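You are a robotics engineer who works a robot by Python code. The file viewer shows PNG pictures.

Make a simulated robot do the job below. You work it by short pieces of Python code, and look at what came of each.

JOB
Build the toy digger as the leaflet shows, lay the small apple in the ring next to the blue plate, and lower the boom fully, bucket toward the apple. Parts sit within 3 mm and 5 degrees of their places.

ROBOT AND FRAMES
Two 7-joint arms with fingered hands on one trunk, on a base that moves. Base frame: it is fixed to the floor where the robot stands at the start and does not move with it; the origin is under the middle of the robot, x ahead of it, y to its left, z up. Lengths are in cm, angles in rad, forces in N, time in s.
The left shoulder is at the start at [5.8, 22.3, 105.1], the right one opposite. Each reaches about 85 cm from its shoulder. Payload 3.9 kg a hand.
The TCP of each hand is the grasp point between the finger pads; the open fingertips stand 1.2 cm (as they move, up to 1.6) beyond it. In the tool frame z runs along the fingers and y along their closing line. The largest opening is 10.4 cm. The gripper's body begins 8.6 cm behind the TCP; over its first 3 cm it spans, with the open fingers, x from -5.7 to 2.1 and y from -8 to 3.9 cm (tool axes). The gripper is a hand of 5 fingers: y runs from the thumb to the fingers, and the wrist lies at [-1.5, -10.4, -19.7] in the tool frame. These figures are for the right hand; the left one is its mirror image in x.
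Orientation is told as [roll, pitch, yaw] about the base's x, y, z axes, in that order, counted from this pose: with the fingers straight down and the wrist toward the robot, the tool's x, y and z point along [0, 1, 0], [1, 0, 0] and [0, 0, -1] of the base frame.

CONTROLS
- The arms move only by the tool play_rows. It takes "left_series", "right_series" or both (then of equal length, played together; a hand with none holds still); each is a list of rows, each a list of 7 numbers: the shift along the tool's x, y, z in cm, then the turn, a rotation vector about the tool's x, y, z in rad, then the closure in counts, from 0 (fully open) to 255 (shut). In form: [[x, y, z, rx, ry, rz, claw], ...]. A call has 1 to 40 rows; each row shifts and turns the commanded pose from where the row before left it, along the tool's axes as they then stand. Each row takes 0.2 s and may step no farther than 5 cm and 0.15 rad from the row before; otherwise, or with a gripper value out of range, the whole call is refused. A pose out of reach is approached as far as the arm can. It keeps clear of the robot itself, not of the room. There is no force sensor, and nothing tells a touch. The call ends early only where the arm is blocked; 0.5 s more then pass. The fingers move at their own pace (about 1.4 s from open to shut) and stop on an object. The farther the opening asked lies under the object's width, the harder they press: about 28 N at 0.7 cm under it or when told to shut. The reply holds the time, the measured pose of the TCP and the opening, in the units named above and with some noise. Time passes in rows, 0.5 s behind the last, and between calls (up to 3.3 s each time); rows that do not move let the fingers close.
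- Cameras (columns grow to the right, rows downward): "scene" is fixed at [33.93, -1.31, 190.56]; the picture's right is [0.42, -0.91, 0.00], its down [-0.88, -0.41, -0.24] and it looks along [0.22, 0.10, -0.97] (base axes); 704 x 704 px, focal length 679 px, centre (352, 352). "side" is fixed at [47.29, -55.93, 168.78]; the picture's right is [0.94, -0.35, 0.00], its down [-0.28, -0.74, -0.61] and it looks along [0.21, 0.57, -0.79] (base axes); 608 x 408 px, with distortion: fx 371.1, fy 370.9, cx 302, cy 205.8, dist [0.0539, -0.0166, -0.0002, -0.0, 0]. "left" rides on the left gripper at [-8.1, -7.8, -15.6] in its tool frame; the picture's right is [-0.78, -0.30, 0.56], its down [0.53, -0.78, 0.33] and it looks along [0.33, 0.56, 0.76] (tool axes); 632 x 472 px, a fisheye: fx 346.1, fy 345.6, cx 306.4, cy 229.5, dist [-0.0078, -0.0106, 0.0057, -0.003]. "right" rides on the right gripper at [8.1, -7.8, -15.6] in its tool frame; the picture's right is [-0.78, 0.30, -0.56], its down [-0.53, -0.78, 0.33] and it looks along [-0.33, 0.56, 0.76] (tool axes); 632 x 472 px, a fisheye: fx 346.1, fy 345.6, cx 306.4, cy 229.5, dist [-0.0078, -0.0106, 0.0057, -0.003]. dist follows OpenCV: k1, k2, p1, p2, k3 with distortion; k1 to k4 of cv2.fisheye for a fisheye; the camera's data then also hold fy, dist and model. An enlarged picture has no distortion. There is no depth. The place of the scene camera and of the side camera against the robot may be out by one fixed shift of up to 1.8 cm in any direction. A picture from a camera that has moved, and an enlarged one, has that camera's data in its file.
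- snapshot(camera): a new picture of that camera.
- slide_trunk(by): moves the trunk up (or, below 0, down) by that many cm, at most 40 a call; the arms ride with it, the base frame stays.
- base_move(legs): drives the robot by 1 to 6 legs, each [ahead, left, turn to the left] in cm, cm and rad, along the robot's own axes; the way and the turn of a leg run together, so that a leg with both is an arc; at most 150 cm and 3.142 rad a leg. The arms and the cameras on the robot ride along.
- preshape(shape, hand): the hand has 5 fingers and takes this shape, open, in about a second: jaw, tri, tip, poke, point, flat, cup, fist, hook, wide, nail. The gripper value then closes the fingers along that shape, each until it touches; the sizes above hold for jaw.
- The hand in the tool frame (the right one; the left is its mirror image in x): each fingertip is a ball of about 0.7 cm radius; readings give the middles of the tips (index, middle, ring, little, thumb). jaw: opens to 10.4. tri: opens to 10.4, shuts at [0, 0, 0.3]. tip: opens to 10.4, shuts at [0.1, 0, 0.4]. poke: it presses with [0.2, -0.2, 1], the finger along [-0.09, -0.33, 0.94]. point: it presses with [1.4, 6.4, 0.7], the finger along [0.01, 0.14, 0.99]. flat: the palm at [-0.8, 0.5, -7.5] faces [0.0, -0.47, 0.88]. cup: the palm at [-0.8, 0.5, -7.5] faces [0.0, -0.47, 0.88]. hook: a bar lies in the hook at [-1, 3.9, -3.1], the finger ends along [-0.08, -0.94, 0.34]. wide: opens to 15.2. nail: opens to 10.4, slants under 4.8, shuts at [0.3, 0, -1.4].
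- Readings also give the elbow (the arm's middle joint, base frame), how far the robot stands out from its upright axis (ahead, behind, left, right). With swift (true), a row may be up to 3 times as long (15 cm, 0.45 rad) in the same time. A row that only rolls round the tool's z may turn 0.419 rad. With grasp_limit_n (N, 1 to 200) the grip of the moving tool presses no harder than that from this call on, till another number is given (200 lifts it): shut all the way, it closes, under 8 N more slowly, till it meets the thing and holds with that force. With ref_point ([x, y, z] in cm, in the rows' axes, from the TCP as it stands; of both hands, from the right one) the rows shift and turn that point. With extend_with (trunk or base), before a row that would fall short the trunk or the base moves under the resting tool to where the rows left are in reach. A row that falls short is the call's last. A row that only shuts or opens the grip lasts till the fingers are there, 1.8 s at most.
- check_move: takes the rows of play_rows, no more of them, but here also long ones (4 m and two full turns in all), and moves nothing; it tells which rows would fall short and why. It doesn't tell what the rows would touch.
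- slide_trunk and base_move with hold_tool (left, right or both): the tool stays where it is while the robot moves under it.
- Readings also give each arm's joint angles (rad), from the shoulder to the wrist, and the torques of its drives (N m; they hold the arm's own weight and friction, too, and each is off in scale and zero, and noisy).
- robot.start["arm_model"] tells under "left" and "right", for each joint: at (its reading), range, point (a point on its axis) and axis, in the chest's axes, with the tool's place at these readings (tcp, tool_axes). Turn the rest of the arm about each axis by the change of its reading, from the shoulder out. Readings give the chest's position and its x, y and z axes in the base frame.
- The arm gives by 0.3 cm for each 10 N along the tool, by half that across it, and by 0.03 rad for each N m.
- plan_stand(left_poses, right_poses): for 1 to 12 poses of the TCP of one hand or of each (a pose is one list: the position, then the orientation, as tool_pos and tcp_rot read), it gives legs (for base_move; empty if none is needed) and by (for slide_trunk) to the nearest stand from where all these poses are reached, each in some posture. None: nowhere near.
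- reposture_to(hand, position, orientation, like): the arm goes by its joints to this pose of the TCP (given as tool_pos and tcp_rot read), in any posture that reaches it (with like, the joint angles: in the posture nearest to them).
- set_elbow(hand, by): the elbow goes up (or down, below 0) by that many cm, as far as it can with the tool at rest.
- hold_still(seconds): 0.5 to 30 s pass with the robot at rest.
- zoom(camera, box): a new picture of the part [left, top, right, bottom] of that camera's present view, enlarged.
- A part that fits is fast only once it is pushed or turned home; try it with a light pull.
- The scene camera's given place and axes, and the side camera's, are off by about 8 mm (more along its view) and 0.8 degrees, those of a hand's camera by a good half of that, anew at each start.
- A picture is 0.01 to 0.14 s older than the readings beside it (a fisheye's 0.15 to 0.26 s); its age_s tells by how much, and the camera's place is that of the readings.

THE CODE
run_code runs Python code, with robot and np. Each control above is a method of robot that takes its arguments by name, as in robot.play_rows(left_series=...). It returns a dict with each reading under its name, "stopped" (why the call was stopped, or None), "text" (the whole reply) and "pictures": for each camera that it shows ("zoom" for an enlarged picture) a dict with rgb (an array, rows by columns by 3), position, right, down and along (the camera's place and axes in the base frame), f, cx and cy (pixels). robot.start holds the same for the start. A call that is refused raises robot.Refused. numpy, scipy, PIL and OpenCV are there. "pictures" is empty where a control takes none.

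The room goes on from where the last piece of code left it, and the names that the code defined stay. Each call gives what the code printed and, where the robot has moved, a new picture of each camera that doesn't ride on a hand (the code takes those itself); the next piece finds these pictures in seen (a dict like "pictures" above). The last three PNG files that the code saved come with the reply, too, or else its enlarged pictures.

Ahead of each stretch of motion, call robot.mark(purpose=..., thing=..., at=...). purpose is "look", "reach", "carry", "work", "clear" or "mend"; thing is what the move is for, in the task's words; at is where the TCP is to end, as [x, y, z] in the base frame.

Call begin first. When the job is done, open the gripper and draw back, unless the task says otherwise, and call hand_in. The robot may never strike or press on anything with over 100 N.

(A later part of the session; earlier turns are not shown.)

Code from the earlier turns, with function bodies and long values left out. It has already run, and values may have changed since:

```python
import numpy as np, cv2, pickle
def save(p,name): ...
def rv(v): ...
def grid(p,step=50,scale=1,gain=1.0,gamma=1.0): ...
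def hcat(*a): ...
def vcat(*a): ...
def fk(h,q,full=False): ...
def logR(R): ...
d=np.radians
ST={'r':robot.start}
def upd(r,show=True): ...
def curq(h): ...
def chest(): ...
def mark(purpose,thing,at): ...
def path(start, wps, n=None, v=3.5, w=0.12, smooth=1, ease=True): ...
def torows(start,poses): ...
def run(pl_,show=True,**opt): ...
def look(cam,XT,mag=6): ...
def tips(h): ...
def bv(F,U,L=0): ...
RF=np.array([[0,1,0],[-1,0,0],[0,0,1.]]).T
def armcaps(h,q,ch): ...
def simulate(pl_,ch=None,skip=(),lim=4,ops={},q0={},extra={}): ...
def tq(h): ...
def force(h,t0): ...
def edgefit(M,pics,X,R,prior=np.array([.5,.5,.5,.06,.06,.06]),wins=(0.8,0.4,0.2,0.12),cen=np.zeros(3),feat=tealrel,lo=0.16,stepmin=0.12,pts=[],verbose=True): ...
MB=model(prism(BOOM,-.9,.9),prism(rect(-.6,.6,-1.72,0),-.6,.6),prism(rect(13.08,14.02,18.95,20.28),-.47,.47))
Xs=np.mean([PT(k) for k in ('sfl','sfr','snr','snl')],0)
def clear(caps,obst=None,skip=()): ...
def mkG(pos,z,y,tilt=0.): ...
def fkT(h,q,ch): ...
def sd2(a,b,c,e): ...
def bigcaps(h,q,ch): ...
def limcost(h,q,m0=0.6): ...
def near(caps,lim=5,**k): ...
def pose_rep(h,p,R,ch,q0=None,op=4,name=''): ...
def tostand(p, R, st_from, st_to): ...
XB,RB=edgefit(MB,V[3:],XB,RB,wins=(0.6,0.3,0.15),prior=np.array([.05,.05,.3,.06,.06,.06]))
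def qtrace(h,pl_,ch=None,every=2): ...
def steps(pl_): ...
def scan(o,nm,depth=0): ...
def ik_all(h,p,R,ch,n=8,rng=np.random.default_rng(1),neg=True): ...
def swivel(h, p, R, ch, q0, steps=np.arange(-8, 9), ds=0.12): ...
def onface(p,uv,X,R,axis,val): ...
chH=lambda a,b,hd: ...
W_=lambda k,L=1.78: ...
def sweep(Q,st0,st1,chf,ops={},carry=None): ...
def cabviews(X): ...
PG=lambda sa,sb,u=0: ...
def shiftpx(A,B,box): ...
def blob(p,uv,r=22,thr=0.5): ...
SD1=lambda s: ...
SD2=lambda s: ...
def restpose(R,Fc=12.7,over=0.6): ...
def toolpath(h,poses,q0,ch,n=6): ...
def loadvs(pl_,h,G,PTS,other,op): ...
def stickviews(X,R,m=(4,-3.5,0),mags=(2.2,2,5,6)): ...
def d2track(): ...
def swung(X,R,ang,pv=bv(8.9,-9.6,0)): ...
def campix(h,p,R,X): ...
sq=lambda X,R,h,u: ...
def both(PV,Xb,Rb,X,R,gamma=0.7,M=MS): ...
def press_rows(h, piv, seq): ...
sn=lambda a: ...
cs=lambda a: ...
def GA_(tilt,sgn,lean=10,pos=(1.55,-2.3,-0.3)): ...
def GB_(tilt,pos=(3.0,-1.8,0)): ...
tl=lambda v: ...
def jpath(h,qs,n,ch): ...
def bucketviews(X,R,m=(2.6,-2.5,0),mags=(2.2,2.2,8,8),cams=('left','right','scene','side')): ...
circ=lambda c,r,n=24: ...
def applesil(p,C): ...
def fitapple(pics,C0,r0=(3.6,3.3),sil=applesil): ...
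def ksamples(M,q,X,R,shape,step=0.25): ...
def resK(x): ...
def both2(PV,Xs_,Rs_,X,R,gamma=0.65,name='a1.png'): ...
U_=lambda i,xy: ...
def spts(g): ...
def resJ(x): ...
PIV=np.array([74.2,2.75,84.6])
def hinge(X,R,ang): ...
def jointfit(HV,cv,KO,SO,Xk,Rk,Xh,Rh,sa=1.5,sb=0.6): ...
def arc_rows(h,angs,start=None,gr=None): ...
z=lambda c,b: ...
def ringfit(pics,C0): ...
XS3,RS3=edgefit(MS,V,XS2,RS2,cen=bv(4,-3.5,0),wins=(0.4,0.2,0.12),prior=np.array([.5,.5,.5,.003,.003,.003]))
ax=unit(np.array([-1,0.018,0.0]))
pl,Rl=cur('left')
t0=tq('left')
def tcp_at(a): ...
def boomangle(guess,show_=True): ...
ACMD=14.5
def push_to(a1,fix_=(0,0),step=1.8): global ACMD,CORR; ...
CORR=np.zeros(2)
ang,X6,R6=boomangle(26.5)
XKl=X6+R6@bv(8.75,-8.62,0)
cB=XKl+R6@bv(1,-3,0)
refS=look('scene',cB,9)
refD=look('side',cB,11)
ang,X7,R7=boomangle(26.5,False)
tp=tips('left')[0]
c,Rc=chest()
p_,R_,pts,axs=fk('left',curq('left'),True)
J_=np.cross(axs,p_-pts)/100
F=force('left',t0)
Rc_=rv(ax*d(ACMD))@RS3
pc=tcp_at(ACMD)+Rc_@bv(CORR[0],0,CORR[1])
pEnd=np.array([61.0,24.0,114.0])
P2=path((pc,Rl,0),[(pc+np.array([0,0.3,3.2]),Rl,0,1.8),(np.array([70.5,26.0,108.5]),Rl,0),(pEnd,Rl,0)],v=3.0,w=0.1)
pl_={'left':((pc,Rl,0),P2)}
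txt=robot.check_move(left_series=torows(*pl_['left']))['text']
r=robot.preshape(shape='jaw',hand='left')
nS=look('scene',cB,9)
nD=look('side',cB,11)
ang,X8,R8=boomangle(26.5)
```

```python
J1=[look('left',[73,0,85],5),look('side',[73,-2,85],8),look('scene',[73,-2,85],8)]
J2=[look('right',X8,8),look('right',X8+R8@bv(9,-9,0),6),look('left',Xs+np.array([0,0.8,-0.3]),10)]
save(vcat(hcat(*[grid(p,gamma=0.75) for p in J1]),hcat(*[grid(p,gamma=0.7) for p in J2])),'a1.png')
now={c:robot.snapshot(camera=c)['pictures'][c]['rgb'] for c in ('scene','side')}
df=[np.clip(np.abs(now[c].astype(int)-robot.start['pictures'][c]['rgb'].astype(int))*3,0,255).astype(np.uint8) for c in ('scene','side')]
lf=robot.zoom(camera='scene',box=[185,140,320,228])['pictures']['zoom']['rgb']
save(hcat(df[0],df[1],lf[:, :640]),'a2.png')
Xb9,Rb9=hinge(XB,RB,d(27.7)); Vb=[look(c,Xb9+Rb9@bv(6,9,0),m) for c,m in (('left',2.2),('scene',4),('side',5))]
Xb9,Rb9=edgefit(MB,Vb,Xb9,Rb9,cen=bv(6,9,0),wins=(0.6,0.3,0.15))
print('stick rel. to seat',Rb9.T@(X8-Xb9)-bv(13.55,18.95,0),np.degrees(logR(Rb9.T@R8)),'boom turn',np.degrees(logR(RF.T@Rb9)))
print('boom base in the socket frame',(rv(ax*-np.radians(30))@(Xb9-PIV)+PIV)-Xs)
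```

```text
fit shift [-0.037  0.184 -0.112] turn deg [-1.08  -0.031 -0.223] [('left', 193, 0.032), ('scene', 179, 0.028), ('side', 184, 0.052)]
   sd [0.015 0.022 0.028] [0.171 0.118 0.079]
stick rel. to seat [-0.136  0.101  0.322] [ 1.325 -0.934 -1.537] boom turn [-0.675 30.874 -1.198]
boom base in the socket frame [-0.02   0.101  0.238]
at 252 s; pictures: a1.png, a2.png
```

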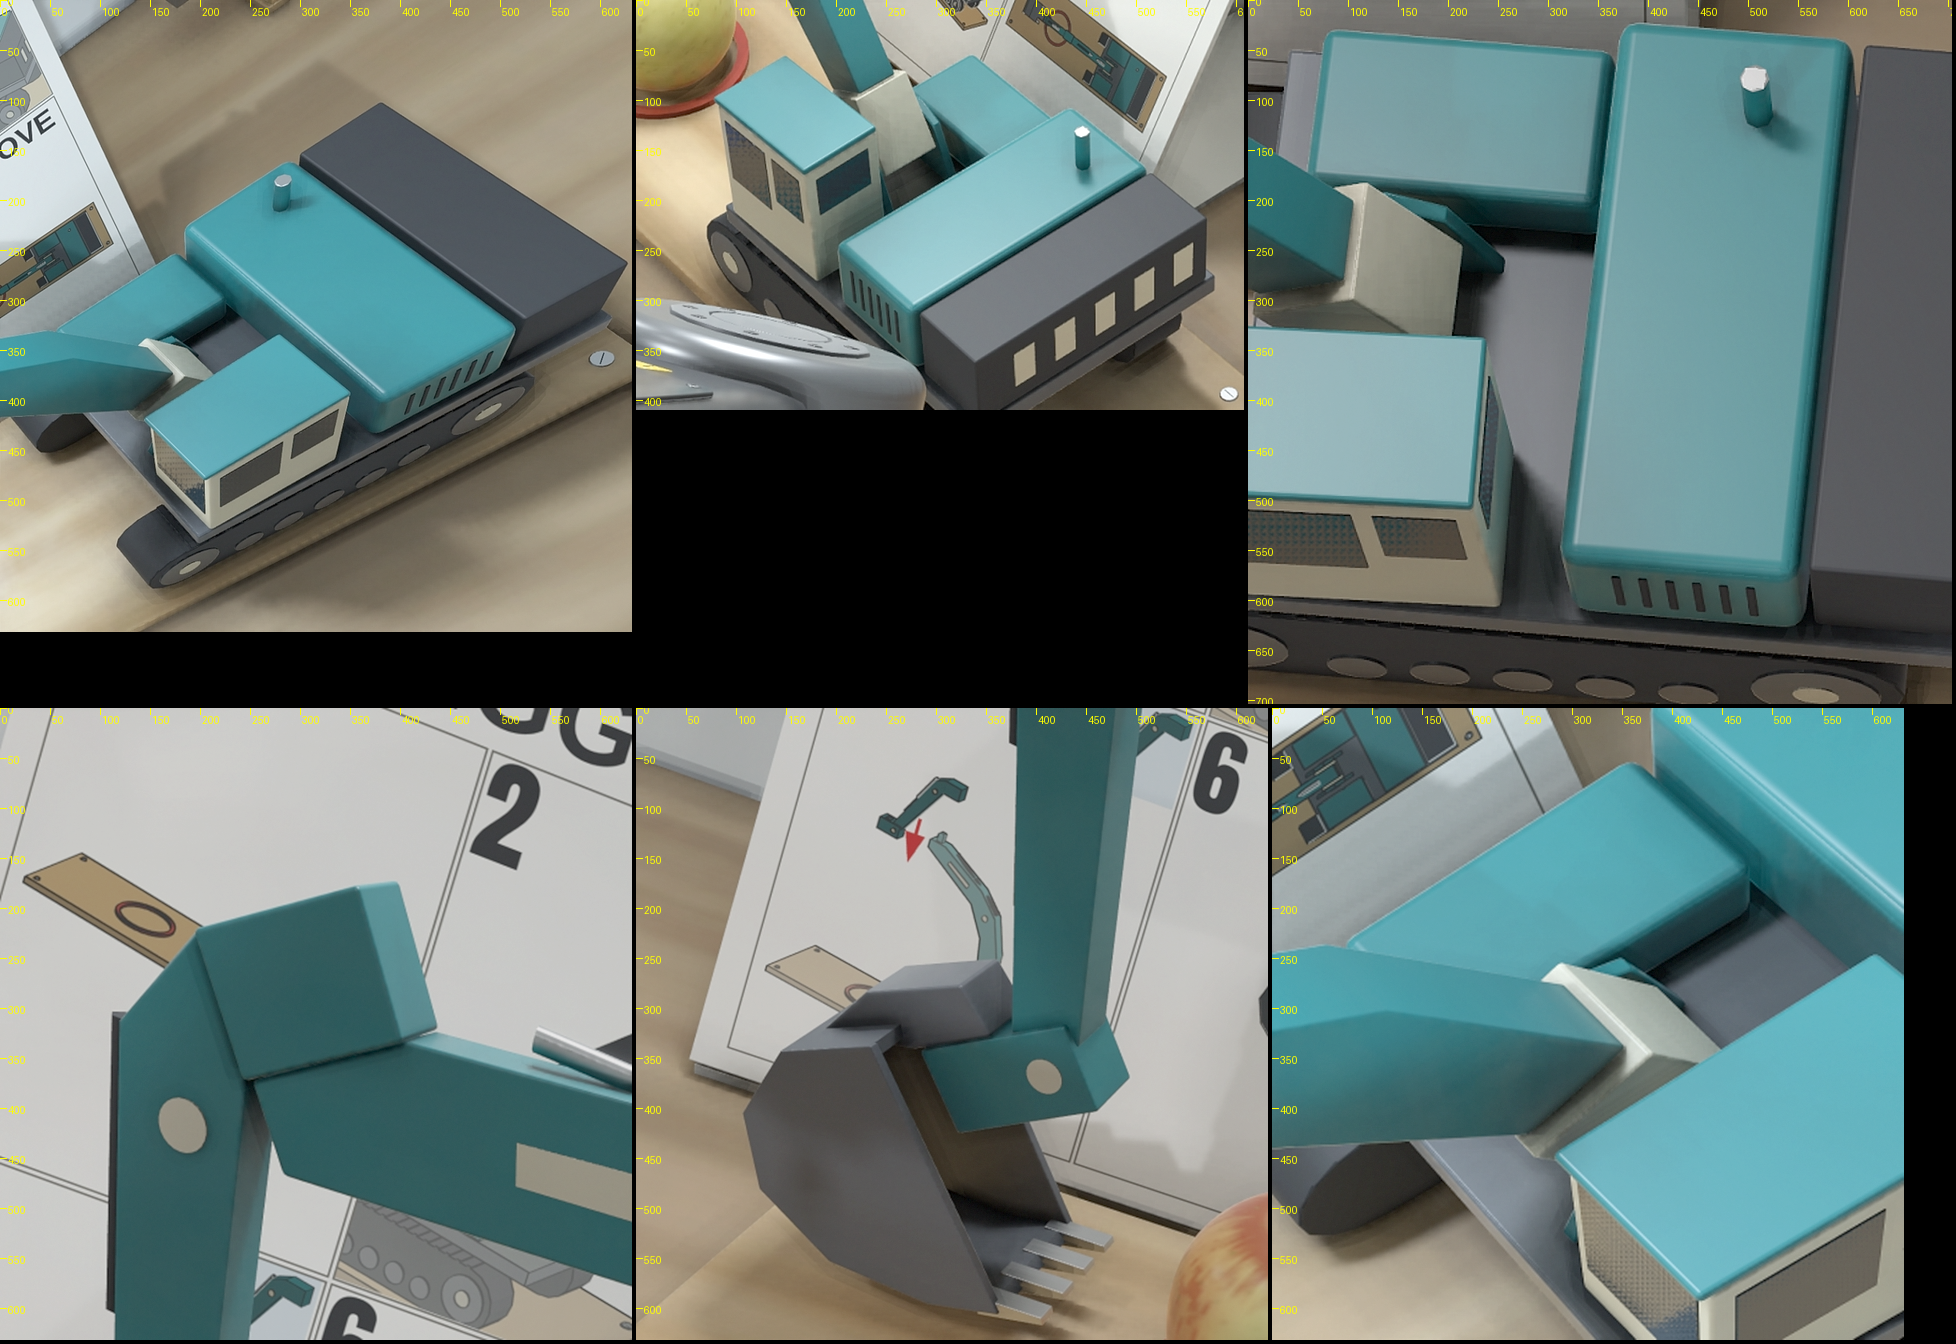

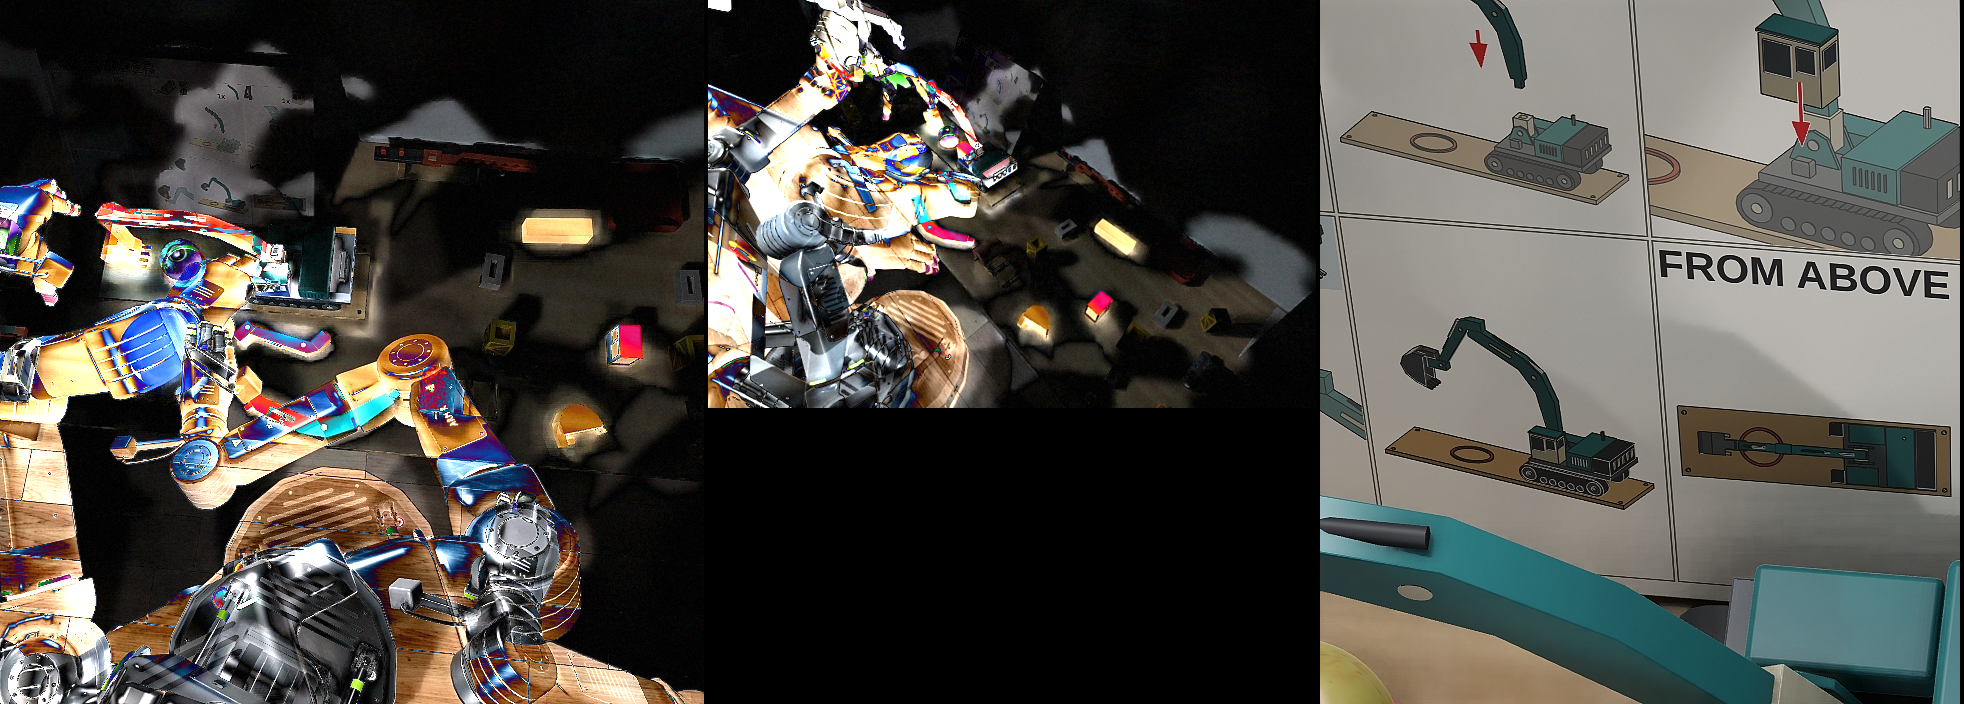

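Request:
hand_in()

```text
Handed in.
```

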